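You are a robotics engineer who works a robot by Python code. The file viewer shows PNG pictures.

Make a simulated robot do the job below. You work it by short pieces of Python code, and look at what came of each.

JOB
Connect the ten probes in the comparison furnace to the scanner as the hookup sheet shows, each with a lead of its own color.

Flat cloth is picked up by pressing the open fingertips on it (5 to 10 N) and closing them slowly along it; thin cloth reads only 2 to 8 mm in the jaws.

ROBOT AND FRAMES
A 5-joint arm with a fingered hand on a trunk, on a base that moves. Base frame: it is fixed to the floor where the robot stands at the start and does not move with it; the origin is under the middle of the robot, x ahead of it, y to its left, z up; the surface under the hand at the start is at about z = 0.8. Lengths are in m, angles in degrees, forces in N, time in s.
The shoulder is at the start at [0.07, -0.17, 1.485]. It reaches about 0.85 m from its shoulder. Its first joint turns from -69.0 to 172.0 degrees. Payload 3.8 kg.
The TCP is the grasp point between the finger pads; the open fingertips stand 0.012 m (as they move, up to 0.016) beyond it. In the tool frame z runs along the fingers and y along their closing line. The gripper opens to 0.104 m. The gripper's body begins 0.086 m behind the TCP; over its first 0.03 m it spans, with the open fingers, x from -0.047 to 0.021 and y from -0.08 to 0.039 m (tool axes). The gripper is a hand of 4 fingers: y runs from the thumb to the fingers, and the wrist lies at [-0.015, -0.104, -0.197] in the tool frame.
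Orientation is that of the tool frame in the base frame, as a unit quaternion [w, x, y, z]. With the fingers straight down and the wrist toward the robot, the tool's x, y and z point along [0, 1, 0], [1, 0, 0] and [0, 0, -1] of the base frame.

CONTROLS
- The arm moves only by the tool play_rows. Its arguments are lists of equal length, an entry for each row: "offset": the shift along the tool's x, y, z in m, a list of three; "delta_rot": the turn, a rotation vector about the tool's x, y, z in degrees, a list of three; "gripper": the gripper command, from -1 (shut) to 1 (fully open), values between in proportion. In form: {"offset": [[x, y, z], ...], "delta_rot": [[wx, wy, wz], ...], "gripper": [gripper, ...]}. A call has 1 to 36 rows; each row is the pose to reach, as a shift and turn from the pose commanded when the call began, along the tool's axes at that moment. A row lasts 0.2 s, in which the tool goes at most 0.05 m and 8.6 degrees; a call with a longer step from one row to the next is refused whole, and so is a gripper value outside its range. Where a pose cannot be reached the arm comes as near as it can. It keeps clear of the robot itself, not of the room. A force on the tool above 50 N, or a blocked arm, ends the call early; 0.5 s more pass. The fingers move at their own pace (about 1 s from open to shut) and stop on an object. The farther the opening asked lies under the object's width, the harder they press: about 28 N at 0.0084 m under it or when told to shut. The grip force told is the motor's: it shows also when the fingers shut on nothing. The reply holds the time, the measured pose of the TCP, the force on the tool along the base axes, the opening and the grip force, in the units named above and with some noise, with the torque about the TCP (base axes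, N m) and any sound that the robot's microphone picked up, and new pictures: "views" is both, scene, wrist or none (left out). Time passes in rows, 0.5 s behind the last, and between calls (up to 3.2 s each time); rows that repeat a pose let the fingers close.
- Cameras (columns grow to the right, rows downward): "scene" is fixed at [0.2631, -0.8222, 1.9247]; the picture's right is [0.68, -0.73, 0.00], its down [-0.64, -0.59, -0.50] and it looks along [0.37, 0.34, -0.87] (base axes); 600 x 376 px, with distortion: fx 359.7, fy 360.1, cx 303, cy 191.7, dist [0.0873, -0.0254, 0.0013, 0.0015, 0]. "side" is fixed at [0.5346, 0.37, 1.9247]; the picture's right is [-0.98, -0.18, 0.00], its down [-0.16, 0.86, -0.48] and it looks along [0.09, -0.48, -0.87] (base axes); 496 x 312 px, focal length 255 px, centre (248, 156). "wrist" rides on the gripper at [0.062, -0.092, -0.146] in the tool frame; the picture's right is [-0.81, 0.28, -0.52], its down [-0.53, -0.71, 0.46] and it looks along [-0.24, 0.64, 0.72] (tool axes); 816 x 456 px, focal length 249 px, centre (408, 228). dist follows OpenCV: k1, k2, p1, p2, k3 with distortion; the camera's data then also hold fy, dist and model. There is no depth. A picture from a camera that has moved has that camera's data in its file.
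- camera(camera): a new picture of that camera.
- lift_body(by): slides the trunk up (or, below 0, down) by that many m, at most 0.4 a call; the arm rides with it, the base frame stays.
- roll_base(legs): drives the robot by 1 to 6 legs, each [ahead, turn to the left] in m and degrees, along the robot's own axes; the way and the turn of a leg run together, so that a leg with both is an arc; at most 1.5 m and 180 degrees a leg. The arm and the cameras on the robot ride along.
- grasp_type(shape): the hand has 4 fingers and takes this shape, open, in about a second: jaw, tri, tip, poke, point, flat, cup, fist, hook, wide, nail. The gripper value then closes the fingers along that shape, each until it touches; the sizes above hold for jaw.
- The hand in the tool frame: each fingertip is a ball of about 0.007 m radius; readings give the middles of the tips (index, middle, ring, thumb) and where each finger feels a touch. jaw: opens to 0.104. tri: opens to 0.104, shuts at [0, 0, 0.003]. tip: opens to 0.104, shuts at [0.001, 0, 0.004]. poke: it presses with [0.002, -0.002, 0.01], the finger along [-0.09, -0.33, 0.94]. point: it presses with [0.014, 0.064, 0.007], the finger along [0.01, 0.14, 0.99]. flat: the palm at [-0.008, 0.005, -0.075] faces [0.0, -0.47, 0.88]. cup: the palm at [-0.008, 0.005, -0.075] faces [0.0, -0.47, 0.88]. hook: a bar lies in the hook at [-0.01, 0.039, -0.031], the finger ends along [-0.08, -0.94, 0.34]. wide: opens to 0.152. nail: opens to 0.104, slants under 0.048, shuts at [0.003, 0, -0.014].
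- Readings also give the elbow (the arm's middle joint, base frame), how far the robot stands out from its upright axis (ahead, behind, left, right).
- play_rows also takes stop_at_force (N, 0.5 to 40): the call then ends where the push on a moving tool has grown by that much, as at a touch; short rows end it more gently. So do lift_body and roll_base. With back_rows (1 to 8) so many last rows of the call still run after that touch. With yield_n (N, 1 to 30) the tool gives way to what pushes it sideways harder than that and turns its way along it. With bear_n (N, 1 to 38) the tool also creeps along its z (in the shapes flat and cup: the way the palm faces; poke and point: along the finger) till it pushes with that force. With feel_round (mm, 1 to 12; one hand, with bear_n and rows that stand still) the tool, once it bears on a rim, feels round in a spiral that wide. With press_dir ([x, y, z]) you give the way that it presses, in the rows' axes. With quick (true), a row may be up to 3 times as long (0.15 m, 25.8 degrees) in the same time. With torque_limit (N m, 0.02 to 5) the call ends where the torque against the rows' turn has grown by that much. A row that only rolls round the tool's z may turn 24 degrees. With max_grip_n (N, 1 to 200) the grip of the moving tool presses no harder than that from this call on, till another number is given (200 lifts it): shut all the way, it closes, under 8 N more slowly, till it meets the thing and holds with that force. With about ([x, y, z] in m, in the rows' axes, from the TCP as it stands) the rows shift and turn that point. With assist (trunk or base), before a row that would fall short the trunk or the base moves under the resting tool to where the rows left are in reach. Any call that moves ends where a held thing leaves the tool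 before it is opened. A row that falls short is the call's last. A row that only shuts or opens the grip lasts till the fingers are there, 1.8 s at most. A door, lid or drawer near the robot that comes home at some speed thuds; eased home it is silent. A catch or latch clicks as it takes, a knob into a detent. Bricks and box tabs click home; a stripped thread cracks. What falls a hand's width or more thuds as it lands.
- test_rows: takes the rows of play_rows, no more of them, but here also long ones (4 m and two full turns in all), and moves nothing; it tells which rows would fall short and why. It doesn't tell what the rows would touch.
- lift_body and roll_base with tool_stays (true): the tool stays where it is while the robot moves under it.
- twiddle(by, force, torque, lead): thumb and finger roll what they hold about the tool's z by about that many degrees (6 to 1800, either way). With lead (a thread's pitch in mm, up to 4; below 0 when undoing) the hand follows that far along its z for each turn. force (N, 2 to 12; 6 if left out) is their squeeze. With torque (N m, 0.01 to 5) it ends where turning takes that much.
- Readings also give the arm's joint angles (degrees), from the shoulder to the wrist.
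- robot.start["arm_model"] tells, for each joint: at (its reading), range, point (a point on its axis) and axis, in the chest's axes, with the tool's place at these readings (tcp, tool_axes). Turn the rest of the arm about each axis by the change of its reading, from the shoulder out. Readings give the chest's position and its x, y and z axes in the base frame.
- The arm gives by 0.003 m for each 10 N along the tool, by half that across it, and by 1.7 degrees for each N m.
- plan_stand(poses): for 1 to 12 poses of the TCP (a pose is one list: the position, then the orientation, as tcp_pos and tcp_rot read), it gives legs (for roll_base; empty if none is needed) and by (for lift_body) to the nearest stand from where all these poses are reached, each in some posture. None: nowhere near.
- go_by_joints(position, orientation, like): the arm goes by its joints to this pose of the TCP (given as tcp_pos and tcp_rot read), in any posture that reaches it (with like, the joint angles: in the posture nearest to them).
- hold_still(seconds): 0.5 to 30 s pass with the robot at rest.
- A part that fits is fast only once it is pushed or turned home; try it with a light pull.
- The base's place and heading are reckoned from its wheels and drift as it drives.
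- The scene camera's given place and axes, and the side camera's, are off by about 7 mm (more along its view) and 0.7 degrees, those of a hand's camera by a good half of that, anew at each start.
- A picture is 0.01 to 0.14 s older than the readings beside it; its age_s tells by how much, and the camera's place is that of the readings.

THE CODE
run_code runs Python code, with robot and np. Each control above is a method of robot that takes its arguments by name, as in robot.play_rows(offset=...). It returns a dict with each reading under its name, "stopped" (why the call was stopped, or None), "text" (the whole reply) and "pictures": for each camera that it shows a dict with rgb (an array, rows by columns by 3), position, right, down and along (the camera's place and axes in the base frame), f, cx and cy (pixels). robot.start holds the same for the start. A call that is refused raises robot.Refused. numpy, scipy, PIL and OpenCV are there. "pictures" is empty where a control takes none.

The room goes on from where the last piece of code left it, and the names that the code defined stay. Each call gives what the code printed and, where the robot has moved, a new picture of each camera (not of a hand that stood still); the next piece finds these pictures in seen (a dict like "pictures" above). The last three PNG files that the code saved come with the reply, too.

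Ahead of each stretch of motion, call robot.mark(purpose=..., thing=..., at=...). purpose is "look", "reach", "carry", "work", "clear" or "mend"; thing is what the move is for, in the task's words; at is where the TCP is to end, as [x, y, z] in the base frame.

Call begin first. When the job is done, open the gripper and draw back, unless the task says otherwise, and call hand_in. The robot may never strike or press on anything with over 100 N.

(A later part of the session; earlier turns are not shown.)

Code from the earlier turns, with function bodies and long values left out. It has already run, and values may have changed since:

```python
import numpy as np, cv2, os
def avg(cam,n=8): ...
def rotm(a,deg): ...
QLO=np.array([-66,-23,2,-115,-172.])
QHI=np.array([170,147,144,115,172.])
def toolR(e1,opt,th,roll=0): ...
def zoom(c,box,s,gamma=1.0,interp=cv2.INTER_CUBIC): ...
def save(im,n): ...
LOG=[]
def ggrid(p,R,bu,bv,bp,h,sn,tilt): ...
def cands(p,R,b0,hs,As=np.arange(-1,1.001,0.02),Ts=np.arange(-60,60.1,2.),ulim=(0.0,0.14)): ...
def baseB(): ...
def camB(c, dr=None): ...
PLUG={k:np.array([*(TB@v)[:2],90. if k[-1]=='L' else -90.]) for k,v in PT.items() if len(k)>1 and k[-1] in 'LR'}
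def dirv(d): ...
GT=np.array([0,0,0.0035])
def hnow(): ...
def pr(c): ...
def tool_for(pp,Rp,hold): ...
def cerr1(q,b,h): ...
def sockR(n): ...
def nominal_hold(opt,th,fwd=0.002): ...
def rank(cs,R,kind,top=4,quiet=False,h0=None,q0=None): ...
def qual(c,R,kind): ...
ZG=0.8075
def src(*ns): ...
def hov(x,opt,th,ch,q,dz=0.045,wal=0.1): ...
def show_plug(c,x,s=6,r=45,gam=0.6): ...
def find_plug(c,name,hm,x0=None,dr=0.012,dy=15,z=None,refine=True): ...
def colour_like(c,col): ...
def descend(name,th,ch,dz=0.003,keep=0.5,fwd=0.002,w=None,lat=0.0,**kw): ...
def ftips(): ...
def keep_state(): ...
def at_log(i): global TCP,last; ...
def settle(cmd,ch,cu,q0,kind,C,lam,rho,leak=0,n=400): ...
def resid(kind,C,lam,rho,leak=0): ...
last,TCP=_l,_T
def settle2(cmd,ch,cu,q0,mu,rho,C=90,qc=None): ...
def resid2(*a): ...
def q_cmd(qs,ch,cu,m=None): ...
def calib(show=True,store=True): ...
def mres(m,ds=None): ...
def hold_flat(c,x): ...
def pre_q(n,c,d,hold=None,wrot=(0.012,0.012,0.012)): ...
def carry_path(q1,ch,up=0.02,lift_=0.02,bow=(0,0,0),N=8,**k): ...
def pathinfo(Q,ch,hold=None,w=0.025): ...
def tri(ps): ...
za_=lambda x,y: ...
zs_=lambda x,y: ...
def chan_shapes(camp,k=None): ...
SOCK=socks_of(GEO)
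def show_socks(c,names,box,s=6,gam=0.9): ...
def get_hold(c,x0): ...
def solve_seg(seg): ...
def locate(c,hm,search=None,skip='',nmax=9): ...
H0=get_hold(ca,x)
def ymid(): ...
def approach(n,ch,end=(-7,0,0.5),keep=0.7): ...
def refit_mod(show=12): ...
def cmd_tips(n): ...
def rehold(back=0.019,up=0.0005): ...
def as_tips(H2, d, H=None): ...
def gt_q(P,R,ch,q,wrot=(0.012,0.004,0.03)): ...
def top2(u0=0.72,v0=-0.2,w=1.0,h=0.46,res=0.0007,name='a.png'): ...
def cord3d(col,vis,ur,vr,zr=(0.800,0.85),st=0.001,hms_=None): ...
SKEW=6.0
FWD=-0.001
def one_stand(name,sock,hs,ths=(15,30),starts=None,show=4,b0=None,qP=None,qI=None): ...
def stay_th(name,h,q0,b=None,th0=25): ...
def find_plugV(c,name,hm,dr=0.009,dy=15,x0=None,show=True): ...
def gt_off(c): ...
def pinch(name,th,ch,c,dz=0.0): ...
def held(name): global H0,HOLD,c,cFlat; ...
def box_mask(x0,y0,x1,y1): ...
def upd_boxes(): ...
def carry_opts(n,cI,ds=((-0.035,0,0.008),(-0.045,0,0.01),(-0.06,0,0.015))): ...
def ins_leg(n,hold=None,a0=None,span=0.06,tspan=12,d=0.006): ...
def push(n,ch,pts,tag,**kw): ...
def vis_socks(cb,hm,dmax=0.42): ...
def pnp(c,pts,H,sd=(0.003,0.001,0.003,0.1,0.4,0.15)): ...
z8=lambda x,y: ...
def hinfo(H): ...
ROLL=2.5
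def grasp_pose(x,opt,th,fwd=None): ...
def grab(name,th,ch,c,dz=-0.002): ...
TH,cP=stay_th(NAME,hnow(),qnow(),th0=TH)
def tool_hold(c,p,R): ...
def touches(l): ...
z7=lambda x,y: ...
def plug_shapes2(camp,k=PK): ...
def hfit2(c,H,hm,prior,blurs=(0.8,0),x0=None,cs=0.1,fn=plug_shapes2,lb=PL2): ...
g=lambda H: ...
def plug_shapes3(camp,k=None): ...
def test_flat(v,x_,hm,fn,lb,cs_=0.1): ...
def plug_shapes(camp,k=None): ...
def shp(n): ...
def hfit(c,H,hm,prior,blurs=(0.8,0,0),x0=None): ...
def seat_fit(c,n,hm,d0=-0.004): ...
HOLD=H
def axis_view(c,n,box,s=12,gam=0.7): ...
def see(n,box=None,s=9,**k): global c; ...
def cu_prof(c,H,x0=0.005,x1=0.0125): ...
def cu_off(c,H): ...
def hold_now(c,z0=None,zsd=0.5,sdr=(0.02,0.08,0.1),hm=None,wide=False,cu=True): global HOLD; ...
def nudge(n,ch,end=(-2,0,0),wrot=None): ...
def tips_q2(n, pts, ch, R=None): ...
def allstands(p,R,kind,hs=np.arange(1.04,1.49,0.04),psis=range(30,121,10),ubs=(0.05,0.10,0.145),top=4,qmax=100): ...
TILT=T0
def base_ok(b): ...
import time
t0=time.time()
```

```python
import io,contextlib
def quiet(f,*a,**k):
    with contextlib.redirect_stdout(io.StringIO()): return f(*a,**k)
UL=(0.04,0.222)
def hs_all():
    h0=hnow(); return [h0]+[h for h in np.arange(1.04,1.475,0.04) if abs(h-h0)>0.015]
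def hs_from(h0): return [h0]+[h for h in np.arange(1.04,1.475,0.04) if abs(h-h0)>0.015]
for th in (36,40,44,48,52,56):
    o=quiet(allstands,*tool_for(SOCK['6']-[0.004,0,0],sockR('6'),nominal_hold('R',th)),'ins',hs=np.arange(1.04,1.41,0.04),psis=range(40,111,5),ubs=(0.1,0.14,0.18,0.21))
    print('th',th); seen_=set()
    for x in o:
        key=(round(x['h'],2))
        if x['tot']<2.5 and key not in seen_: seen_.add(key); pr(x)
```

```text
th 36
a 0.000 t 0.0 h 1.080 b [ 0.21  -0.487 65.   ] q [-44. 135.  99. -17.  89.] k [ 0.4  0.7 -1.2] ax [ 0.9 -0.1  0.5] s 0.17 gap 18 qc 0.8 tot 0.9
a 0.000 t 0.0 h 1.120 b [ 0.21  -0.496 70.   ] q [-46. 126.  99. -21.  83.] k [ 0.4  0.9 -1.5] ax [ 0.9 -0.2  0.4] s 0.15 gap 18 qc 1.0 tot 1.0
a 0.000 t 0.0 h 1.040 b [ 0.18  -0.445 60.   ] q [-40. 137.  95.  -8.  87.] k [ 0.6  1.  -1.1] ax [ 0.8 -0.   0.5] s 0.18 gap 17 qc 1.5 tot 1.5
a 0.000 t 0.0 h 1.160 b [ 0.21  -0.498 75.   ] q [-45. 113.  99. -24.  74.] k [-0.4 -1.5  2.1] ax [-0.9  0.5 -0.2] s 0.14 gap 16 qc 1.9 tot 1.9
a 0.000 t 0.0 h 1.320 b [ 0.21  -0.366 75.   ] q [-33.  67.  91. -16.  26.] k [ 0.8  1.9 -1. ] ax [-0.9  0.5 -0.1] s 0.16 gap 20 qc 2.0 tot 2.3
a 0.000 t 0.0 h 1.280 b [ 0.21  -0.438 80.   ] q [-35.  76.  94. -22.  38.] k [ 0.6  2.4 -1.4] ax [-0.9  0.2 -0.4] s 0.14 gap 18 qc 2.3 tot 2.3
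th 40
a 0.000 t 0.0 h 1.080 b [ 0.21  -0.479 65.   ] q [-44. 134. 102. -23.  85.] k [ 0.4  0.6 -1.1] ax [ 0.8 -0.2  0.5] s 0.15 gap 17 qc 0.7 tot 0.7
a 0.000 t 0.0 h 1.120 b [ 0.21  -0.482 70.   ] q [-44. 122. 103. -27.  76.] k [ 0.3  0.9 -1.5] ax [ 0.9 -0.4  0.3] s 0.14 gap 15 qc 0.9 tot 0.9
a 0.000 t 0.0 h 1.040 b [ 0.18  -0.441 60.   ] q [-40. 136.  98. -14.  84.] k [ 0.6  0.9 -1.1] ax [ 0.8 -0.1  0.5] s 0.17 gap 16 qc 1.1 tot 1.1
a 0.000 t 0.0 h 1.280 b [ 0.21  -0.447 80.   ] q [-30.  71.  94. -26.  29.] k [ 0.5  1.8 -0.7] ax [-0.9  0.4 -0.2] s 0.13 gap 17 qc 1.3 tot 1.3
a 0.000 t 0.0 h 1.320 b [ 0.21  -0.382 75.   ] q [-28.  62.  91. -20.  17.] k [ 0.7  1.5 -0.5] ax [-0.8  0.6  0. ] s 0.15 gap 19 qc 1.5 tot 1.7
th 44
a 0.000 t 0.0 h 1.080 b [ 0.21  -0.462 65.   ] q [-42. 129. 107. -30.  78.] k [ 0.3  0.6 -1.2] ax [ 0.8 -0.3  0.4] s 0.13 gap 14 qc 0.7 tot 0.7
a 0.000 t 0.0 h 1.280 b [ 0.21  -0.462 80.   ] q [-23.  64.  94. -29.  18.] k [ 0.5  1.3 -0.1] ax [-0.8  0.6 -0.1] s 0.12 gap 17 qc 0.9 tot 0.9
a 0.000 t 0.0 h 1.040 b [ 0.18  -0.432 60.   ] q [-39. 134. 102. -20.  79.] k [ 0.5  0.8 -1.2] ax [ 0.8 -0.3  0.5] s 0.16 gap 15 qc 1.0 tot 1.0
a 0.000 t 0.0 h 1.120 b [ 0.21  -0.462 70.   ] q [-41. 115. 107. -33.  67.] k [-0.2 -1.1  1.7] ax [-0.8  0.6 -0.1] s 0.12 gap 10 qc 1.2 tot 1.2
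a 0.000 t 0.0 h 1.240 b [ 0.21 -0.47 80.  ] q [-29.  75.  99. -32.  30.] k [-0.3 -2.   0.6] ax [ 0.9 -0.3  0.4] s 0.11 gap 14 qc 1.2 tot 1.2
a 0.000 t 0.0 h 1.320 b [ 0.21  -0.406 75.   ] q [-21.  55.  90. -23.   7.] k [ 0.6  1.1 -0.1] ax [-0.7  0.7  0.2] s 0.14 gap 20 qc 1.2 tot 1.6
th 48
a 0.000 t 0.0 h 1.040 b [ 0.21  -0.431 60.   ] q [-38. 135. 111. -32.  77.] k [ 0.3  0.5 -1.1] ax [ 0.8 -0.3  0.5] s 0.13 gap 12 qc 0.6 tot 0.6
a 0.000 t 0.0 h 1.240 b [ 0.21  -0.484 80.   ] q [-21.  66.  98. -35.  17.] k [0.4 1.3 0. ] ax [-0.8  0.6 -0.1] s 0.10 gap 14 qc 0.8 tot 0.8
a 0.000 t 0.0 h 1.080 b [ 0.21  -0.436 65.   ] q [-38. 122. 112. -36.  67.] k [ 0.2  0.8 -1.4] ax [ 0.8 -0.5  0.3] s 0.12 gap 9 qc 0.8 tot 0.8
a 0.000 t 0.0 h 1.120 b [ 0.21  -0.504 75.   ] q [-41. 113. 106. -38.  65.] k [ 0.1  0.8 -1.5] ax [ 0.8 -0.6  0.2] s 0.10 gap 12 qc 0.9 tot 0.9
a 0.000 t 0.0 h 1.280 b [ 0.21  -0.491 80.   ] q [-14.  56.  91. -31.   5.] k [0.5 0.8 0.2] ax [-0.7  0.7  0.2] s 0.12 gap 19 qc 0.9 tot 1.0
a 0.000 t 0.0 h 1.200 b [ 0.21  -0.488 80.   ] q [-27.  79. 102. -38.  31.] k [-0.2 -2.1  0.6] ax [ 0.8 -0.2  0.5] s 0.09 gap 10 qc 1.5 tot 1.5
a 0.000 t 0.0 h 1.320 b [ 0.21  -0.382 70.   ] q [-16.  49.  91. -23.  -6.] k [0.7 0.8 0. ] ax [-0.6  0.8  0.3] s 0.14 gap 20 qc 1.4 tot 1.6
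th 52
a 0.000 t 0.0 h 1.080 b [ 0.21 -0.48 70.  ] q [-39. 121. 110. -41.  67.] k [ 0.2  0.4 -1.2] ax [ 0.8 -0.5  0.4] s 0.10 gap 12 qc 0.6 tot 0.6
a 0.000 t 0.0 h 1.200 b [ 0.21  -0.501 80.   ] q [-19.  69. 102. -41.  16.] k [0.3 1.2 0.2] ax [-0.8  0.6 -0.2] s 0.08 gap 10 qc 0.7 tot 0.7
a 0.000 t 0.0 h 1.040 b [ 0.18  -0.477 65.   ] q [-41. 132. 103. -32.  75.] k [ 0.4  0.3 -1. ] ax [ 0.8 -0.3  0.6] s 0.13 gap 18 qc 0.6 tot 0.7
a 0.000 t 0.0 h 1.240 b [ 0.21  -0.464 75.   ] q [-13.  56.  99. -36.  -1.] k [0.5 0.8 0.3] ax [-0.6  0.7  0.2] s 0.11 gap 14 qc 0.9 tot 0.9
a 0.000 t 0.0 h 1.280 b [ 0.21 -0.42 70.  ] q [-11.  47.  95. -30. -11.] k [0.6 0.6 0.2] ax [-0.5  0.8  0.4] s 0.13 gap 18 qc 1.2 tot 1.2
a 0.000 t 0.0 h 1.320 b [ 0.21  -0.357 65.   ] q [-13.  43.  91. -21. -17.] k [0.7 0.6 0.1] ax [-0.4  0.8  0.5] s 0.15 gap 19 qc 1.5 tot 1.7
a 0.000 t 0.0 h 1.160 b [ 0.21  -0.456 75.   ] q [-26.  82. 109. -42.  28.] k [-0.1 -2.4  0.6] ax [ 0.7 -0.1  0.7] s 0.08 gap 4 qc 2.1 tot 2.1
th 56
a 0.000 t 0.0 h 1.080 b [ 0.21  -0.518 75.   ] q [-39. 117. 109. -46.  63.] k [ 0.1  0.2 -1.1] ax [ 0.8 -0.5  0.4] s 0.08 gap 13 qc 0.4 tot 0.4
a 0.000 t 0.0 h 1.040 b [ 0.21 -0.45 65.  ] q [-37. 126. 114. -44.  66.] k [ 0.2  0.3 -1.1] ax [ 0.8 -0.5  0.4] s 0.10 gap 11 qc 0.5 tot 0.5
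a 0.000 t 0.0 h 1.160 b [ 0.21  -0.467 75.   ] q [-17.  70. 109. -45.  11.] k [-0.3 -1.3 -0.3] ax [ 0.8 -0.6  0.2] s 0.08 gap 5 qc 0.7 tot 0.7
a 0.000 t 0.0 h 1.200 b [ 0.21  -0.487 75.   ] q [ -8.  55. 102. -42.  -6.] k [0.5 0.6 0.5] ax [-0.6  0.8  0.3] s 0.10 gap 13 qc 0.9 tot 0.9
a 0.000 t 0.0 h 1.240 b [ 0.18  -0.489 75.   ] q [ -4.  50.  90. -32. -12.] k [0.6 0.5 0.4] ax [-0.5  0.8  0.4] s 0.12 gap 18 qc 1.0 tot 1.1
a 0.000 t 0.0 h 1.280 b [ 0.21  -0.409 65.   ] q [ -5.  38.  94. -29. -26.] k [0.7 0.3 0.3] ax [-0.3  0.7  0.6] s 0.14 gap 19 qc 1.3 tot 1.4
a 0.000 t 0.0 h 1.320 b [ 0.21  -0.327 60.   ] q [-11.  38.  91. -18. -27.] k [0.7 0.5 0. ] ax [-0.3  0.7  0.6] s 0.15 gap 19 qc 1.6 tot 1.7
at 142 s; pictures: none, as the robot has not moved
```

```python
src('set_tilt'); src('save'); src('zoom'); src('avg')
a=robot.camera(camera='scene')['pictures']['scene']['rgb']; b=robot.camera(camera='side')['pictures']['side']['rgb']
save(cv2.resize(a,None,fx=2.5,fy=2.5,interpolation=cv2.INTER_CUBIC),'a.png'); save(cv2.resize(b,None,fx=3,fy=3,interpolation=cv2.INTER_CUBIC),'b.png')
print(last['text'])
```

```text
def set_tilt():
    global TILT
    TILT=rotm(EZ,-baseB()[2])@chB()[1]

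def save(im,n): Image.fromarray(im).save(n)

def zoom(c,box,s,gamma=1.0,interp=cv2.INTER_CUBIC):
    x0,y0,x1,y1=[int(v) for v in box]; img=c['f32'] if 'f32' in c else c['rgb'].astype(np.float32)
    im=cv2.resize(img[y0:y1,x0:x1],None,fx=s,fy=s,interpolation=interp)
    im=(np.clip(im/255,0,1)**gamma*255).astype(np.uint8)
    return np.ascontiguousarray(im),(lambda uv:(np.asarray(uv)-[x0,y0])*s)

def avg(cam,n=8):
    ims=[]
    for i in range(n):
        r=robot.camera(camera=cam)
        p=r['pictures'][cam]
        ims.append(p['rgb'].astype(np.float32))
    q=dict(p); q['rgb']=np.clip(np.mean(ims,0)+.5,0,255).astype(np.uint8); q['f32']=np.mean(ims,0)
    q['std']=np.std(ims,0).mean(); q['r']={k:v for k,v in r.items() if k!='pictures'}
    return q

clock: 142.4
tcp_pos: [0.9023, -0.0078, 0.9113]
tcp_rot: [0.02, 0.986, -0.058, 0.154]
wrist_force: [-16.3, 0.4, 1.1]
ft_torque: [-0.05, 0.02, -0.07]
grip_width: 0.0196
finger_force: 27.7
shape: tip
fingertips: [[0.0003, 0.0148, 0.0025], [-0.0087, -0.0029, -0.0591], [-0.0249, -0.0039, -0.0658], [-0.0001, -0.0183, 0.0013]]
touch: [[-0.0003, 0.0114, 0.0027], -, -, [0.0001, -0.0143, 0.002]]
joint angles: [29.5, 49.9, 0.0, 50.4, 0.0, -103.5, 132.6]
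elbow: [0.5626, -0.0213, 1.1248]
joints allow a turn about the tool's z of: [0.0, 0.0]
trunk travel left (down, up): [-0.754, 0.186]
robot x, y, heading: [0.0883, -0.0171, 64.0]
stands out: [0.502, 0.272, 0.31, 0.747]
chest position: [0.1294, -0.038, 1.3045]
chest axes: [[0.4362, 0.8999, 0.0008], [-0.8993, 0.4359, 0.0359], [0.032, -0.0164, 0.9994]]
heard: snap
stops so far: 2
at 142 s; pictures: a.png, b.png
```

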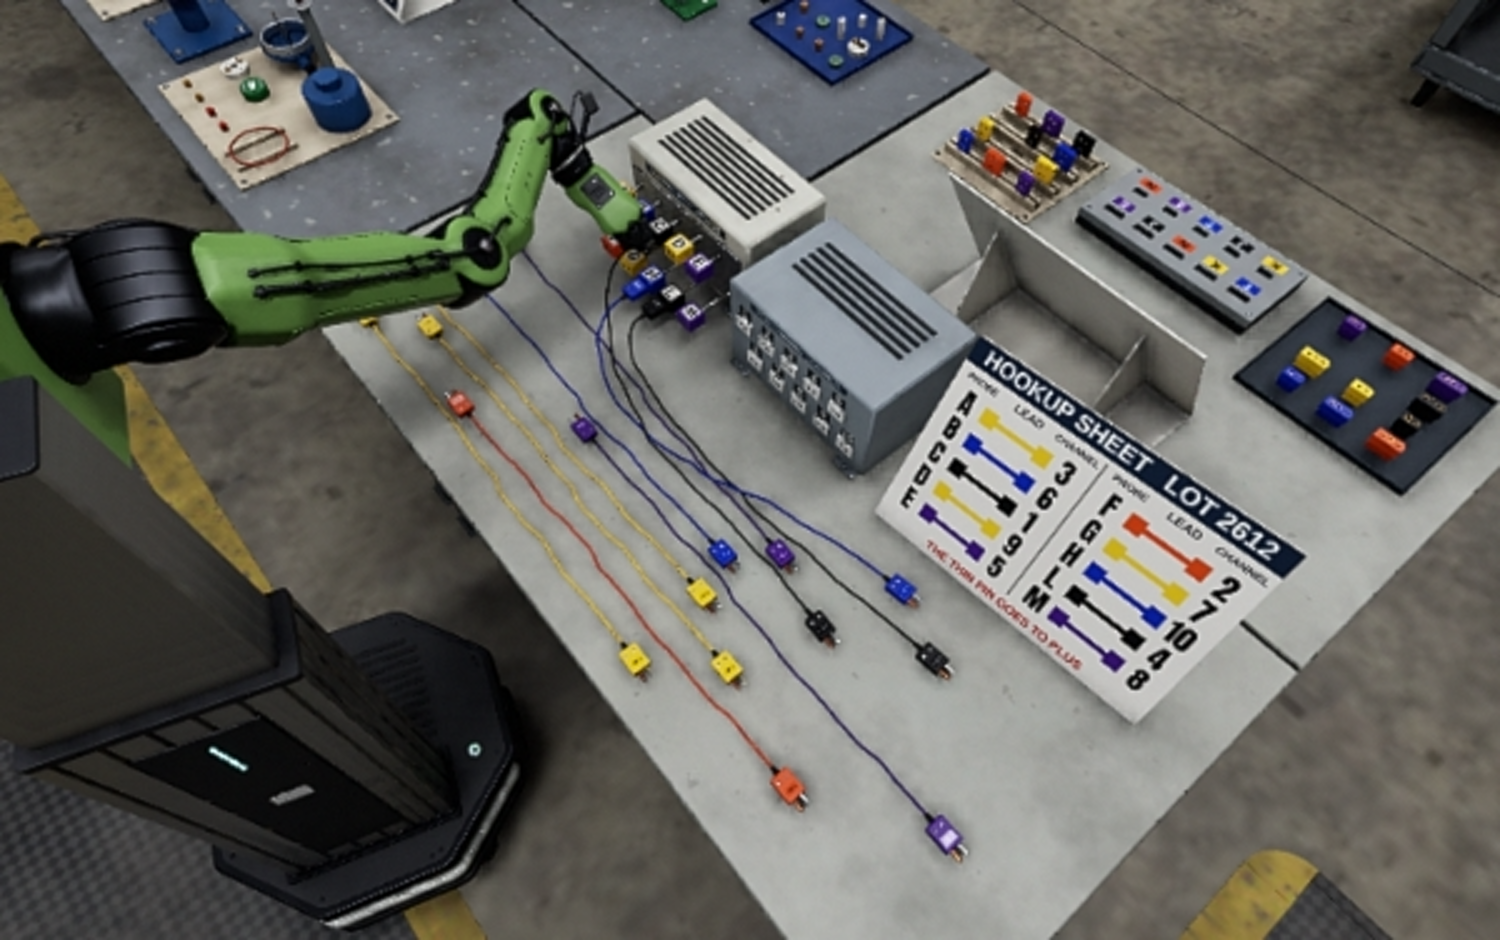

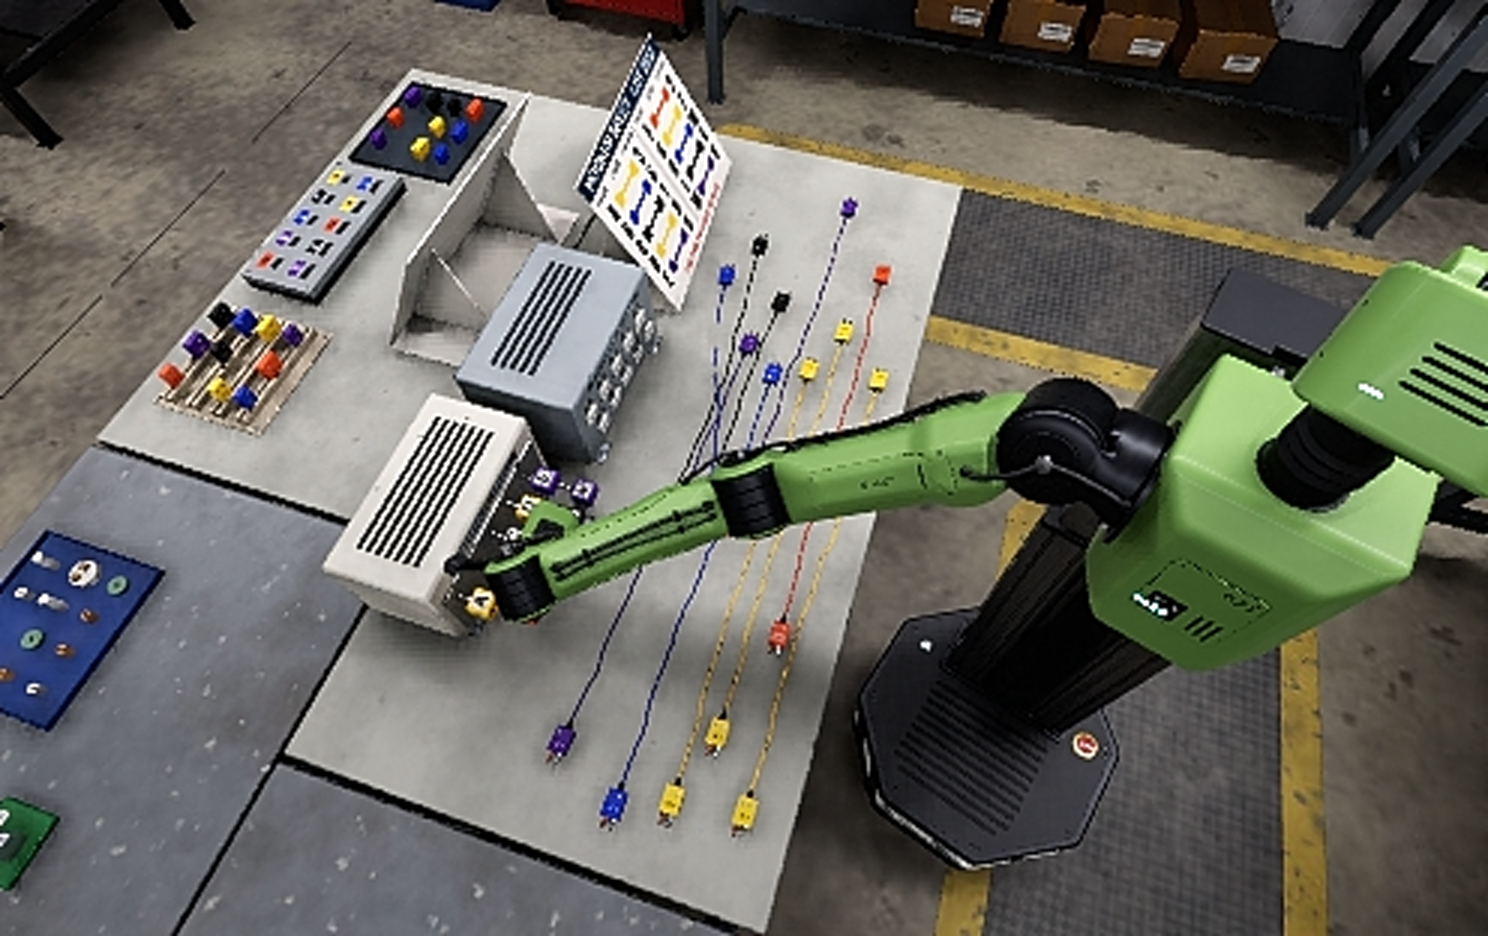

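```python
def biarc(b0,b1,n=60):
    # cheapest two arcs from b0 to b1
    best=None
    d=np.array(b1[:2])-b0[:2]; al=d@dirv(b0[2])[:2]
    for t1 in np.linspace(-60,60,n*2+1):
        t2=b1[2]-b0[2]-t1; f=lambda t:np.sinc(np.radians(t)/2/np.pi)
        A=np.array([dirv(b0[2]+t1/2)[:2]*f(t1),dirv(b0[2]+t1+t2/2)[:2]*f(t2)]).T
        if abs(np.linalg.det(A))<0.02: continue
        a=np.linalg.solve(A,d)
        if np.abs(a).max()>1.4: continue
        cost=np.abs(a).sum()*2+(abs(t1)+abs(t2))/25+(0.5 if a[0]*a[1]<0 and np.abs(a).min()>0.02 else 0)
        if best is None or cost<best[0]: best=(cost,[(a[0],t1),(a[1],t2)])
    return best
def plan_back(name,sock,ths,hsI=np.arange(1.20,1.37,0.04),psis=range(60,101,5),ubs=(0.17,0.19,0.21),nI=8,show=5,b0=None,h0=None,hsP=None,q2max=90):
    opt=name[-1]; b0=baseB() if b0 is None else b0; h0=hnow() if h0 is None else h0; out=[]
    for th in ths:
        p,R=grasp_pose(PLUG[name],opt,th); pi,Ri=tool_for(SOCK[sock]-[0.004,0,0],sockR(sock),nominal_hold(opt,th))
        for d in [x for x in quiet(allstands,pi,Ri,'ins',hs=hsI,psis=psis,ubs=ubs) if x['q'][1]<q2max][:nI]:
            cs=[x for x in cands(p,R,d['b'],[d['h']] if hsP is None else hsP,As=np.arange(-.6,.6,.02),Ts=np.arange(-50,50,2.),ulim=UL) if x['q'][0]<100 and x['q'][1]<q2max and base_ok(x['b']) and qual(x,R,'pick')<6]
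            for x in cs: x['tot']=x['qc']+abs(x['a'])*2+abs(x['t'])/25+(0.8+3*abs(x['h']-d['h']))*(abs(x['h']-d['h'])>0.002)
            for x in sorted(cs,key=lambda x:x['tot'])[:25]:
                x['gap'],x['nb']=cerr1(x['q'],x['b'],x['h']); x['tot']+=(max(x['gap']-0.017,0)/0.005)**2; bi=biarc(b0,x['b'],20)
                out.append((d['tot']+x['tot']+bi[0]+(0.8+3*abs(x['h']-h0))*(abs(x['h']-h0)>0.002),th,x,dict(d,a=-x['a'],t=-x['t']),bi[1]))
    out.sort(key=lambda r:r[0]); seen_=set()
    for t_,th,x,d,bi in out:
        key=(th,round(x['h'],2),round(d['h'],2))
        if key in seen_ or len(seen_)>=show: continue
        seen_.add(key); print(f'total {t_:.1f} tilt {th} legs',np.round(bi,2).tolist()); pr(x); pr(d)
    return out
t0=time.time(); PB=plan_back('b2R','6',(40,44,48),hsI=[1.24,1.28,hnow(),1.33],show=8); print(time.time()-t0)
```

```text
total 9.0 tilt 40 legs [[-0.01, 45.0], [-0.38, -19.51]]
a 0.000 t 22.6 h 1.330 b [ 0.21  -0.379 97.638] q [ -54.   41.  115. -107.  102.] k [1.1 0.2 0.9] ax [ 0.   0.8 -0.6] s 0.19 gap 21 qc 1.2 tot 2.8
a -0.000 t -22.6 h 1.330 b [ 0.21  -0.379 75.   ] q [-27.  60.  90. -19.  15.] k [ 0.7  1.4 -0.5] ax [-0.8  0.6  0.1] s 0.15 gap 20 qc 1.5 tot 2.0
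total 10.2 tilt 40 legs [[-0.02, 51.0], [-0.36, -28.52]]
a 0.080 t 14.6 h 1.306 b [ 0.214 -0.358 94.621] q [ -57.   43.  121. -109.  102.] k [1.2 0.1 0.9] ax [ 0.   0.8 -0.6] s 0.19 gap 22 qc 3.1 tot 4.8
a -0.080 t -14.6 h 1.306 b [ 0.21  -0.438 80.   ] q [-27.  65.  91. -23.  23.] k [ 0.6  1.5 -0.4] ax [-0.8  0.5 -0.1] s 0.13 gap 20 qc 1.2 tot 1.4
total 11.0 tilt 44 legs [[0.4, 24.0], [-0.73, -0.04]]
a 0.120 t 16.1 h 1.306 b [ 0.214 -0.341 96.106] q [ -59.   42.  119. -110.  101.] k [1.1 0.2 0.9] ax [ 0.   0.8 -0.6] s 0.20 gap 21 qc 4.2 tot 5.9
a -0.120 t -16.1 h 1.306 b [ 0.21  -0.461 80.   ] q [-20.  58.  89. -26.  12.] k [ 0.6  1.  -0. ] ax [-0.7  0.7  0.1] s 0.12 gap 20 qc 1.0 tot 1.4
total 13.8 tilt 40 legs [[0.02, 57.0], [-0.36, -41.65]]
a 0.120 t 7.5 h 1.280 b [ 0.203 -0.321 87.494] q [ -59.   49.  126. -110.  101.] k [1.2 0.  1. ] ax [ 0.1  0.8 -0.5] s 0.18 gap 21 qc 5.0 tot 6.2
a -0.120 t -7.5 h 1.280 b [ 0.19  -0.441 80.   ] q [-31.  72.  90. -22.  31.] k [ 0.6  2.  -0.9] ax [-0.9  0.4 -0.3] s 0.14 gap 19 qc 1.8 tot 2.0
3.0509345531463623
at 142 s; pictures: none, as the robot has not moved
```

```python
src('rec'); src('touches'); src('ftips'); print(SKEW,ROLL,FWD,TH)
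print('HOLD y in tool',np.degrees(-HOLD[1][:,1]).round(1),'H0',np.degrees(-H0[1][:,1]).round(1))
for i,l in enumerate(LOG):
    r=l if isinstance(l,dict) else l[-1]
    if r.get('finger_force',0)>10 and 'fingertips' in r:
        f=np.array(r['fingertips']); d=f[0]-f[3]; T=touches(r)
        print(i,r.get('tag',l[0] if not isinstance(l,dict) else ''),'F',np.round(r['wrist_force'],1),'tips line',np.degrees(d[[0,2]]/d[1]).round(1),'mid',((f[0]+f[3])*500).round(1),'touch line',None if T is None else np.degrees((T[0]-T[1])[[0,2]]/(T[0]-T[1])[1]).round(1))
```

```text
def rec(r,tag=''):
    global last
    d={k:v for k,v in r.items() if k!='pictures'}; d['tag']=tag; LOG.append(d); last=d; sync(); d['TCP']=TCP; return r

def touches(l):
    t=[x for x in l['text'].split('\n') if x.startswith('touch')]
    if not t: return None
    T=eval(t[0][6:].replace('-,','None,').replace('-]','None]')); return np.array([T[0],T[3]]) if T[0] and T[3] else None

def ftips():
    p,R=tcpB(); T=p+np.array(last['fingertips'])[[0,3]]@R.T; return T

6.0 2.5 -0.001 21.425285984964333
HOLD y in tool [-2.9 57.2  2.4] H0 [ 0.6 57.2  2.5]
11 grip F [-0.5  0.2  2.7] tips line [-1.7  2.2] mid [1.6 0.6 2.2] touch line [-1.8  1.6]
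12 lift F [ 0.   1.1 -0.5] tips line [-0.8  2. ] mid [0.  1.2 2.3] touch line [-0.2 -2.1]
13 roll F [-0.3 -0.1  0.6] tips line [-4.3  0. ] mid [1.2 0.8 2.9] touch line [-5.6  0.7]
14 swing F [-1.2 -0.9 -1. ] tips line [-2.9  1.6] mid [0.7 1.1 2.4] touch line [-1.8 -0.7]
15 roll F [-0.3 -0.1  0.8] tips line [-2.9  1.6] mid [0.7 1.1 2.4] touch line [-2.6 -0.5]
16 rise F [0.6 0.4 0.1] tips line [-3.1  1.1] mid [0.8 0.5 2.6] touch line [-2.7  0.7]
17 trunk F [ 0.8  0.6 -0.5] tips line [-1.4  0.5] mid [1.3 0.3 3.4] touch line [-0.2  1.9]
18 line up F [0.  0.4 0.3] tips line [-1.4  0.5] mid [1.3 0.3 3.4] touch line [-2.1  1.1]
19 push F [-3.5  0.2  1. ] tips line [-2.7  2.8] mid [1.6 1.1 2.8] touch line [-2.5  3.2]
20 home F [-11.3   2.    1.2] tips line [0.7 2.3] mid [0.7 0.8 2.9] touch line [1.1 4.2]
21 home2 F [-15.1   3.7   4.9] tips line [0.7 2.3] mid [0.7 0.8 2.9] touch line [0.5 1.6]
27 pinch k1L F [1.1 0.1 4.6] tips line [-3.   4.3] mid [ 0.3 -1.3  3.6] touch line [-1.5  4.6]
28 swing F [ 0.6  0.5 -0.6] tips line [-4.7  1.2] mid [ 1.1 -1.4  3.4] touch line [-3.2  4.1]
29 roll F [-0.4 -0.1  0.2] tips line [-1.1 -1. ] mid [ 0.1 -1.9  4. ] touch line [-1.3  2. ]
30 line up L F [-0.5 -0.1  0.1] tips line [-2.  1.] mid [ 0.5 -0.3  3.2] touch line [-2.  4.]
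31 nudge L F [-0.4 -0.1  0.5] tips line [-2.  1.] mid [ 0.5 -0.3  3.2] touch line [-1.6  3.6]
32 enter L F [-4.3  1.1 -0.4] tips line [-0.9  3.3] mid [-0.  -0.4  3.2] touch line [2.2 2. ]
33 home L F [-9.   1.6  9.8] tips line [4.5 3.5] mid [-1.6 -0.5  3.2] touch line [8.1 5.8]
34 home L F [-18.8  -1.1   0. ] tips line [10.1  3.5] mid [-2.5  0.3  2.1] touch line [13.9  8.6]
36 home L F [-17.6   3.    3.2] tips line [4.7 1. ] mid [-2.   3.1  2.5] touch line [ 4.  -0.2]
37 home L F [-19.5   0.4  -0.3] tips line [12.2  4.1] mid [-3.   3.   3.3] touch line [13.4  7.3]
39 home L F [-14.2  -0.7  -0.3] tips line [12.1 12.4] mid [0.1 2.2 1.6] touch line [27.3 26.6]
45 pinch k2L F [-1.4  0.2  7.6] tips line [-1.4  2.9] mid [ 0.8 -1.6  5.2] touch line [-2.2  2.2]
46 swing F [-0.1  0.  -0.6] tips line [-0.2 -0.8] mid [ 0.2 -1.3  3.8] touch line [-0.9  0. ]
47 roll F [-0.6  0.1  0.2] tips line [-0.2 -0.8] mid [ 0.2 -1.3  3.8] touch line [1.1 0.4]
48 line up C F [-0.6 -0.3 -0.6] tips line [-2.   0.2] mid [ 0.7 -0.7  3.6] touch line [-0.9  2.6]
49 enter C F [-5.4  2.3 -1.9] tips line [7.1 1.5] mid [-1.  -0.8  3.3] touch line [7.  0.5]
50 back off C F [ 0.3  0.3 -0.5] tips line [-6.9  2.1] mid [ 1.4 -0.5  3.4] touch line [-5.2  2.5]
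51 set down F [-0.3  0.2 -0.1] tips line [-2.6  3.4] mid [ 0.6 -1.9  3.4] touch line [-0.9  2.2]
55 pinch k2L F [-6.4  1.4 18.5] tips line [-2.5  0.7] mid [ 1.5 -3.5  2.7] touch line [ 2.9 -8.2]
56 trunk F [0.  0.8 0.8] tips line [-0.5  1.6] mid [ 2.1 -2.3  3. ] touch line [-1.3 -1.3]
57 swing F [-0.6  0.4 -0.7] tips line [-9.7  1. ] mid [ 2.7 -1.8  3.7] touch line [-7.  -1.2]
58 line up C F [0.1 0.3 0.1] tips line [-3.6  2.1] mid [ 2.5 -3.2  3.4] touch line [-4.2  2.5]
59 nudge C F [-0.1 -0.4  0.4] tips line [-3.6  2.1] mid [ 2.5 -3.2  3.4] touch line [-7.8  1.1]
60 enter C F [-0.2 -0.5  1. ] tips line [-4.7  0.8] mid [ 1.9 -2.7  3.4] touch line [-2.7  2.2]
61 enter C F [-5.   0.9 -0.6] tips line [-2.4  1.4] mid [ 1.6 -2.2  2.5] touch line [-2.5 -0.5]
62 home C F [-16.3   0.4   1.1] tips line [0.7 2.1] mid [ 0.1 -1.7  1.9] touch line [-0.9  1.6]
at 142 s; pictures: none, as the robot has not moved
```

```python
def grasp_pose(x,opt,th,fwd=None):
    sg=-1 if opt=='L' else 1; e1=dirv(x[2]); R=rotm(e1,-ROLL if opt=='L' else 0.0)@toolR(dirv(x[2]+sg*SKEW),opt,th); G=np.array([x[0],x[1],ZG])+e1*FWD; return G-R@GT,R
def ins_set(pi,Ri,hs,psis,ubs,q2max=150,lim=4):
    U,P,V=np.meshgrid(ubs,np.array(list(psis),float),np.arange(-0.8,0.45,0.01),indexing='ij'); out=[]
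    for h in hs:
        for sn in(1,-1):
            g,q,nn=ggrid(pi,Ri,U,V,P,h,sn,TILT); ok=(q>QLO+3).all(-1)&(q<QHI-3).all(-1)&(q[...,0]<100)&(q[...,1]<q2max)
            for i,j,k in zip(*np.where(ok[...,:-1]&ok[...,1:]&(g[...,:-1]*g[...,1:]<0)&(np.abs(q[:,:,:-1]-q[:,:,1:]).max(-1)<30))):
                t=g[i,j,k]/(g[i,j,k]-g[i,j,k+1]); d=dict(a=0,t=0,h=h,b=np.array([U[i,j,k],V[i,j,k]+0.01*t,P[i,j,k]]),q=q[i,j,k]+t*(q[i,j,k+1]-q[i,j,k]))
                if base_ok(d['b']) and qual(d,Ri,'ins')<lim: out.append(d)
    return out
def gapcost(x):
    if 'gap' not in x: x['gap'],x['nb']=cerr1(x['q'],x['b'],x['h'])
    return (max(x['gap']-0.017,0)/0.005)**2
def one_stand2(name,sock,ths,hs=np.arange(1.0,1.49,0.02),psis=range(30,111,4),ubs=(0.06,0.1,0.14,0.17,0.19,0.215),show=6,q2max=150,x=None):
    opt=name[-1]; out=[]; x=PLUG[name] if x is None else x
    for th in ths:
        p,R=grasp_pose(x,opt,th); D=ins_set(*tool_for(SOCK[sock]-[0.004,0,0],sockR(sock),nominal_hold(opt,th)),hs,psis,ubs,q2max)
        if not D: continue
        B=np.array([d['b'] for d in D])
        for sn in(1,-1):
            G=[ggrid(p,R,B[:,0],B[:,1],B[:,2],h,sn,TILT) for h in hs]; g=np.array([a[0] for a in G]); q=np.array([a[1] for a in G]); ok=(q>QLO+3).all(-1)&(q<QHI-3).all(-1)&(q[...,0]<100)
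            for i,j in zip(*np.where(ok[:-1]&ok[1:]&(g[:-1]*g[1:]<0)&(np.abs(q[:-1]-q[1:]).max(-1)<30))):
                t=g[i,j]/(g[i,j]-g[i+1,j]); c_=dict(a=0,t=0,h=hs[i]+t*(hs[i+1]-hs[i]),b=B[j],q=q[i,j]+t*(q[i+1,j]-q[i,j]))
                if qual(c_,R,'pick')<6: out.append([c_['qc']+D[j]['qc']+4*abs(c_['h']-D[j]['h'])+np.abs(c_['q']-D[j]['q']).max()/60,th,c_,D[j]])
    out.sort(key=lambda r:r[0]); out=out[:150]
    for r in out: r[0]+=gapcost(r[2])+gapcost(r[3])
    out.sort(key=lambda r:r[0]); print(name,sock,len(out),'one-stand pairs')
    for t_,th,c_,d in out[:show]: print(f'total {t_:.1f} tilt {th}'); pr(c_); pr(d)
    return out
t0=time.time(); OS=one_stand2('b2R','6',(30,36,42,48,54)); print(time.time()-t0)
```

```text
b2R 6 115 one-stand pairs
total 12.1 tilt 36
a 0.000 t 0.0 h 1.246 b [ 0.19  -0.278 70.   ] q [ -52.   58.  134. -110.   89.] k [ 1.2 -0.6  1.1] ax [ 0.3  0.9 -0.3] s 0.14 gap 21 qc 3.7 tot 0.0
a 0.000 t 0.0 h 1.340 b [ 0.19  -0.278 70.   ] q [-36.  67.  87.  -8.  23.] k [ 1.2  2.  -1.6] ax [-0.8  0.5 -0. ] s 0.18 gap 23 qc 4.0 tot 0.0
total 12.6 tilt 30
a 0.000 t 0.0 h 1.297 b [ 0.19  -0.387 82.   ] q [ -45.   48.  124. -106.   92.] k [ 1.1 -0.3  1. ] ax [ 0.2  0.9 -0.3] s 0.18 gap 22 qc 1.1 tot 0.0
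a 0.000 t 0.0 h 1.340 b [ 0.19  -0.387 82.   ] q [-40.  72.  81.  -7.  40.] k [ 1.1  2.2 -1.9] ax [-0.9  0.4 -0.1] s 0.18 gap 28 qc 3.5 tot 0.0
total 12.7 tilt 36
a 0.000 t 0.0 h 1.283 b [ 0.17  -0.354 78.   ] q [ -43.   50.  123. -109.   85.] k [ 1.1 -0.5  1. ] ax [ 0.3  0.9 -0.3] s 0.18 gap 20 qc 2.5 tot 0.0
a 0.000 t 0.0 h 1.340 b [ 0.17  -0.354 78.   ] q [-35.  68.  80.  -8.  28.] k [ 1.1  1.8 -1.3] ax [-0.9  0.5 -0. ] s 0.17 gap 28 qc 3.2 tot 0.0
total 13.5 tilt 30
a 0.000 t 0.0 h 1.314 b [ 0.19  -0.426 86.   ] q [ -41.   46.  119. -106.   91.] k [ 1.1 -0.3  0.9] ax [ 0.1  0.9 -0.3] s 0.19 gap 22 qc 1.0 tot 0.0
a 0.000 t 0.0 h 1.340 b [ 0.19  -0.426 86.   ] q [-40.  73.  78.  -8.  43.] k [ 1.   2.1 -1.8] ax [-0.9  0.3 -0.2] s 0.17 gap 30 qc 3.1 tot 0.0
total 13.7 tilt 30
a 0.000 t 0.0 h 1.302 b [ 0.19  -0.369 82.   ] q [ -49.   49.  124. -103.   95.] k [ 1.1 -0.2  1. ] ax [ 0.1  0.9 -0.3] s 0.17 gap 22 qc 0.7 tot 0.0
a 0.000 t 0.0 h 1.360 b [ 0.19  -0.369 82.   ] q [-39.  68.  78.  -5.  36.] k [ 1.1  1.8 -1.6] ax [-0.9  0.5 -0. ] s 0.18 gap 30 qc 3.2 tot 0.0
total 13.7 tilt 36
a 0.000 t 0.0 h 1.289 b [ 0.17  -0.339 78.   ] q [ -46.   51.  122. -107.   87.] k [ 1.1 -0.4  1.1] ax [ 0.3  0.9 -0.3] s 0.18 gap 20 qc 1.4 tot 0.0
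a 0.000 t 0.0 h 1.360 b [ 0.17  -0.339 78.   ] q [-33.  64.  77.  -5.  24.] k [ 1.1  1.6 -1.2] ax [-0.8  0.6  0.1] s 0.17 gap 30 qc 3.2 tot 0.0
14.555203914642334
at 142 s; pictures: none, as the robot has not moved
```

```python
t0=time.time(); OS=one_stand2('b2R','6',(30,33,36,39,42),hs=np.arange(1.16,1.43,0.015),psis=range(54,96,2),ubs=(0.16,0.175,0.19,0.205,0.22),show=10,q2max=95); print(time.time()-t0)
```

```text
b2R 6 150 one-stand pairs
total 14.3 tilt 30
a 0.000 t 0.0 h 1.317 b [ 0.19  -0.414 86.   ] q [ -43.   46.  119. -104.   93.] k [ 1.1 -0.2  0.9] ax [ 0.1  0.9 -0.3] s 0.19 gap 22 qc 0.7 tot 0.0
a 0.000 t 0.0 h 1.355 b [ 0.19  -0.414 86.   ] q [-39.  69.  77.  -6.  40.] k [ 1.   1.9 -1.6] ax [-0.9  0.4 -0.1] s 0.17 gap 31 qc 2.8 tot 0.0
total 14.9 tilt 33
a 0.000 t 0.0 h 1.330 b [ 0.175 -0.446 88.   ] q [ -36.   44.  112. -105.   87.] k [ 1.  -0.4  0.9] ax [ 0.2  0.9 -0.3] s 0.19 gap 21 qc 0.8 tot 0.0
a 0.000 t 0.0 h 1.340 b [ 0.175 -0.446 88.   ] q [-37.  71.  75.  -8.  40.] k [ 1.   1.9 -1.4] ax [-0.9  0.4 -0.1] s 0.16 gap 32 qc 2.7 tot 0.0
total 15.0 tilt 30
a 0.000 t 0.0 h 1.327 b [ 0.19  -0.433 88.   ] q [ -41.   45.  116. -104.   93.] k [ 1.1 -0.2  0.9] ax [ 0.1  0.9 -0.3] s 0.19 gap 21 qc 0.6 tot 0.0
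a 0.000 t 0.0 h 1.355 b [ 0.19  -0.433 88.   ] q [-38.  69.  75.  -6.  41.] k [ 1.   1.8 -1.5] ax [-0.9  0.4 -0.1] s 0.17 gap 32 qc 2.6 tot 0.0
total 15.1 tilt 30
a 0.000 t 0.0 h 1.335 b [ 0.19  -0.464 90.   ] q [ -37.   43.  113. -104.   91.] k [ 1.  -0.3  0.9] ax [ 0.1  0.9 -0.3] s 0.19 gap 22 qc 0.7 tot 0.0
a 0.000 t 0.0 h 1.340 b [ 0.19  -0.464 90.   ] q [-40.  73.  75.  -8.  46.] k [ 1.   2.1 -1.7] ax [-0.9  0.3 -0.2] s 0.17 gap 32 qc 2.8 tot 0.0
total 15.2 tilt 30
a 0.000 t 0.0 h 1.311 b [ 0.205 -0.429 88.   ] q [ -43.   45.  121. -107.   94.] k [ 1.1 -0.2  0.9] ax [ 0.1  0.9 -0.3] s 0.19 gap 23 qc 1.6 tot 0.0
a 0.000 t 0.0 h 1.370 b [ 0.205 -0.429 88.   ] q [-37.  66.  76.  -8.  37.] k [ 0.8  1.6 -1.2] ax [-0.9  0.5 -0. ] s 0.16 gap 31 qc 1.9 tot 0.0
total 15.2 tilt 33
a 0.000 t 0.0 h 1.324 b [ 0.175 -0.416 86.   ] q [ -40.   45.  115. -104.   89.] k [ 1.  -0.3  1. ] ax [ 0.2  0.9 -0.3] s 0.19 gap 21 qc 0.7 tot 0.0
a 0.000 t 0.0 h 1.355 b [ 0.175 -0.416 86.   ] q [-36.  67.  74.  -6.  35.] k [ 1.   1.7 -1.3] ax [-0.9  0.5 -0.1] s 0.16 gap 32 qc 2.7 tot 0.0
total 15.2 tilt 30
a 0.000 t 0.0 h 1.311 b [ 0.19  -0.381 84.   ] q [ -48.   48.  122. -103.   95.] k [ 1.1 -0.2  1. ] ax [ 0.1  0.9 -0.4] s 0.18 gap 22 qc 0.7 tot 0.0
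a 0.000 t 0.0 h 1.370 b [ 0.19  -0.381 84.   ] q [-38.  66.  76.  -4.  35.] k [ 1.   1.7 -1.5] ax [-0.9  0.5  0. ] s 0.17 gap 32 qc 2.9 tot 0.0
total 15.4 tilt 33
a 0.000 t 0.0 h 1.326 b [ 0.19  -0.462 90.   ] q [ -36.   43.  113. -108.   88.] k [ 1.  -0.3  0.9] ax [ 0.2  0.9 -0.3] s 0.19 gap 21 qc 1.8 tot 0.0
a 0.000 t 0.0 h 1.355 b [ 0.19  -0.462 90.   ] q [-35.  67.  74. -10.  37.] k [ 0.8  1.6 -1.1] ax [-0.9  0.4 -0.1] s 0.15 gap 32 qc 1.9 tot 0.0
total 15.7 tilt 30
a 0.000 t 0.0 h 1.322 b [ 0.205 -0.448 90.   ] q [ -41.   43.  118. -107.   93.] k [ 1.1 -0.2  0.9] ax [ 0.1  0.9 -0.4] s 0.19 gap 22 qc 1.3 tot 0.0
a 0.000 t 0.0 h 1.370 b [ 0.205 -0.448 90.   ] q [-37.  66.  75.  -8.  39.] k [ 0.8  1.6 -1.2] ax [-0.9  0.4 -0.1] s 0.16 gap 32 qc 1.8 tot 0.0
total 15.8 tilt 30
a 0.000 t 0.0 h 1.320 b [ 0.19  -0.401 86.   ] q [ -46.   46.  119. -103.   95.] k [ 1.1 -0.2  1. ] ax [ 0.1  0.9 -0.4] s 0.18 gap 22 qc 0.6 tot 0.0
a 0.000 t 0.0 h 1.370 b [ 0.19  -0.401 86.   ] q [-37.  66.  74.  -4.  36.] k [ 1.   1.7 -1.4] ax [-0.9  0.5 -0. ] s 0.17 gap 33 qc 2.7 tot 0.0
9.422666549682617
at 142 s; pictures: none, as the robot has not moved
```

```python
t0=time.time(); PB=plan_back('b2R','6',(38,41,44),hsI=[1.29,hnow(),1.32,1.335,1.35],psis=range(66,90,3),ubs=(0.19,0.205,0.218),nI=30,show=8); print(time.time()-t0)
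```

```text
total 8.9 tilt 41 legs [[0.01, 48.0], [-0.39, -23.15]]
a 0.007 t 22.0 h 1.335 b [ 0.218 -0.366 97.   ] q [ -55.   40.  115. -105.  100.] k [1.1 0.2 0.8] ax [-0.   0.8 -0.6] s 0.19 gap 22 qc 0.8 tot 2.8
a -0.007 t -22.0 h 1.335 b [ 0.218 -0.372 75.   ] q [-28.  59.  92. -22.  13.] k [ 0.6  1.3 -0.4] ax [-0.8  0.6  0.1] s 0.14 gap 20 qc 1.3 tot 1.6
total 9.1 tilt 38 legs [[0.0, 48.0], [-0.4, -24.15]]
a 0.008 t 18.0 h 1.335 b [ 0.218 -0.38  96.   ] q [ -53.   41.  116. -105.  100.] k [1.1 0.1 0.9] ax [-0.   0.8 -0.6] s 0.19 gap 22 qc 0.7 tot 2.6
a -0.008 t -18.0 h 1.335 b [ 0.218 -0.388 78.   ] q [-31.  63.  91. -21.  21.] k [ 0.6  1.5 -0.6] ax [-0.8  0.5 -0. ] s 0.14 gap 21 qc 1.3 tot 1.9
total 9.3 tilt 41 legs [[0.0, 51.0], [-0.37, -30.87]]
a 0.020 t 17.3 h 1.320 b [ 0.207 -0.351 92.278] q [ -54.   43.  118. -107.   97.] k [1.1 0.1 0.9] ax [ 0.1  0.8 -0.6] s 0.19 gap 21 qc 1.3 tot 2.7
a -0.020 t -17.3 h 1.320 b [ 0.205 -0.371 75.   ] q [-29.  63.  92. -21.  17.] k [ 0.7  1.5 -0.6] ax [-0.8  0.6 -0. ] s 0.14 gap 19 qc 1.5 tot 1.7
total 9.4 tilt 38 legs [[0.01, 51.0], [-0.38, -32.15]]
a 0.004 t 16.0 h 1.320 b [ 0.205 -0.355 91.   ] q [ -54.   44.  119. -105.   99.] k [1.1 0.1 0.9] ax [ 0.   0.8 -0.5] s 0.19 gap 22 qc 0.8 tot 2.3
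a -0.004 t -16.0 h 1.320 b [ 0.205 -0.359 75.   ] q [-33.  68.  92. -19.  24.] k [ 0.7  1.8 -1. ] ax [-0.9  0.5 -0.1] s 0.15 gap 20 qc 1.9 tot 2.2
total 9.7 tilt 38 legs [[-0.03, 57.0], [-0.33, -40.15]]
a 0.024 t 14.0 h 1.306 b [ 0.208 -0.344 89.   ] q [ -56.   46.  122. -107.   99.] k [1.2 0.  0.9] ax [ 0.   0.9 -0.5] s 0.19 gap 22 qc 1.4 tot 3.0
a -0.024 t -14.0 h 1.306 b [ 0.205 -0.367 75.   ] q [-34.  71.  94. -20.  27.] k [ 0.7  2.  -1.1] ax [-0.9  0.4 -0.2] s 0.15 gap 18 qc 2.0 tot 2.1
total 9.8 tilt 44 legs [[-0.01, 51.0], [-0.36, -29.51]]
a 0.040 t 18.6 h 1.320 b [ 0.209 -0.348 93.633] q [ -54.   42.  116. -108.   96.] k [1.1 0.1 0.9] ax [ 0.1  0.8 -0.6] s 0.19 gap 21 qc 2.0 tot 3.5
a -0.040 t -18.6 h 1.320 b [ 0.205 -0.387 75.   ] q [-24.  59.  91. -24.  10.] k [ 0.6  1.2 -0.2] ax [-0.7  0.7  0.1] s 0.13 gap 20 qc 1.3 tot 1.5
total 9.8 tilt 41 legs [[-0.03, 57.0], [-0.33, -38.73]]
a 0.040 t 15.4 h 1.306 b [ 0.21  -0.337 90.411] q [ -56.   45.  121. -108.   98.] k [1.2 0.1 0.9] ax [ 0.1  0.8 -0.6] s 0.19 gap 22 qc 2.2 tot 3.7
a -0.040 t -15.4 h 1.306 b [ 0.205 -0.377 75.   ] q [-31.  66.  94. -23.  21.] k [ 0.6  1.7 -0.7] ax [-0.8  0.5 -0.1] s 0.14 gap 18 qc 1.5 tot 1.6
total 10.2 tilt 44 legs [[0.02, 54.0], [-0.37, -34.24]]
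a 0.060 t 16.9 h 1.306 b [ 0.212 -0.331 91.906] q [ -57.   43.  120. -109.   97.] k [1.1 0.1 0.9] ax [ 0.1  0.8 -0.6] s 0.19 gap 21 qc 3.1 tot 4.6
a -0.060 t -16.9 h 1.306 b [ 0.205 -0.39  75.   ] q [-26.  62.  94. -25.  13.] k [ 0.6  1.3 -0.3] ax [-0.8  0.6 -0. ] s 0.13 gap 18 qc 1.3 tot 1.3
5.639641284942627
at 142 s; pictures: none, as the robot has not moved
```

```python
cs_=avg('scene',6); sd_=avg('side',6)
save(np.hstack([zoom(cs_,(130,130,260,290),5,0.5)[0],zoom(cs_,(230,216,360,376),5,0.5)[0]]),'a.png'); save(zoom(sd_,(230,40,350,312),4,0.5)[0],'b.png')
def flo(c,uv,z=0.0):
    cb=camB(c) if 'rd' in c else c; return cb
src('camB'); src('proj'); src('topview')
```

```text
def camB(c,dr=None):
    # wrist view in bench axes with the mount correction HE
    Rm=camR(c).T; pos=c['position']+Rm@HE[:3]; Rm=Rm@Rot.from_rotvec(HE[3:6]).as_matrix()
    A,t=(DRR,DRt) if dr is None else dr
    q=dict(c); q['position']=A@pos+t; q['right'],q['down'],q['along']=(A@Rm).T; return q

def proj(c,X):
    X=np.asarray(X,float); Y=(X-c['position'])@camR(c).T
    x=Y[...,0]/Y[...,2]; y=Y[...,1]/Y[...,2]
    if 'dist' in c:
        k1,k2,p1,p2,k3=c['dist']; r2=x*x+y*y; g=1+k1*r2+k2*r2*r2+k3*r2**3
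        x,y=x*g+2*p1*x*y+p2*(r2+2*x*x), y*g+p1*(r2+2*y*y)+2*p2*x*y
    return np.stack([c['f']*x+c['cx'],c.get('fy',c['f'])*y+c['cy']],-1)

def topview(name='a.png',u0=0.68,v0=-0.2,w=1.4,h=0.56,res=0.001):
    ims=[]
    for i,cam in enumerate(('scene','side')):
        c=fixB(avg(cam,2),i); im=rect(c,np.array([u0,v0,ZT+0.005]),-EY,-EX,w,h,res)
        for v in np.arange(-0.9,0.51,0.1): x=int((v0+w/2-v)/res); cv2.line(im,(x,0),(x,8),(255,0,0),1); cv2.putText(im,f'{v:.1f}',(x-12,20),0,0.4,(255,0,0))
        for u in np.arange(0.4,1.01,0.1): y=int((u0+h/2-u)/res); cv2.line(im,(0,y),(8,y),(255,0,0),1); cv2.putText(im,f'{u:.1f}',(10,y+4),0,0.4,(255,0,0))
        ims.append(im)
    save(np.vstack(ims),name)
at 142 s; pictures: a.png, b.png
```

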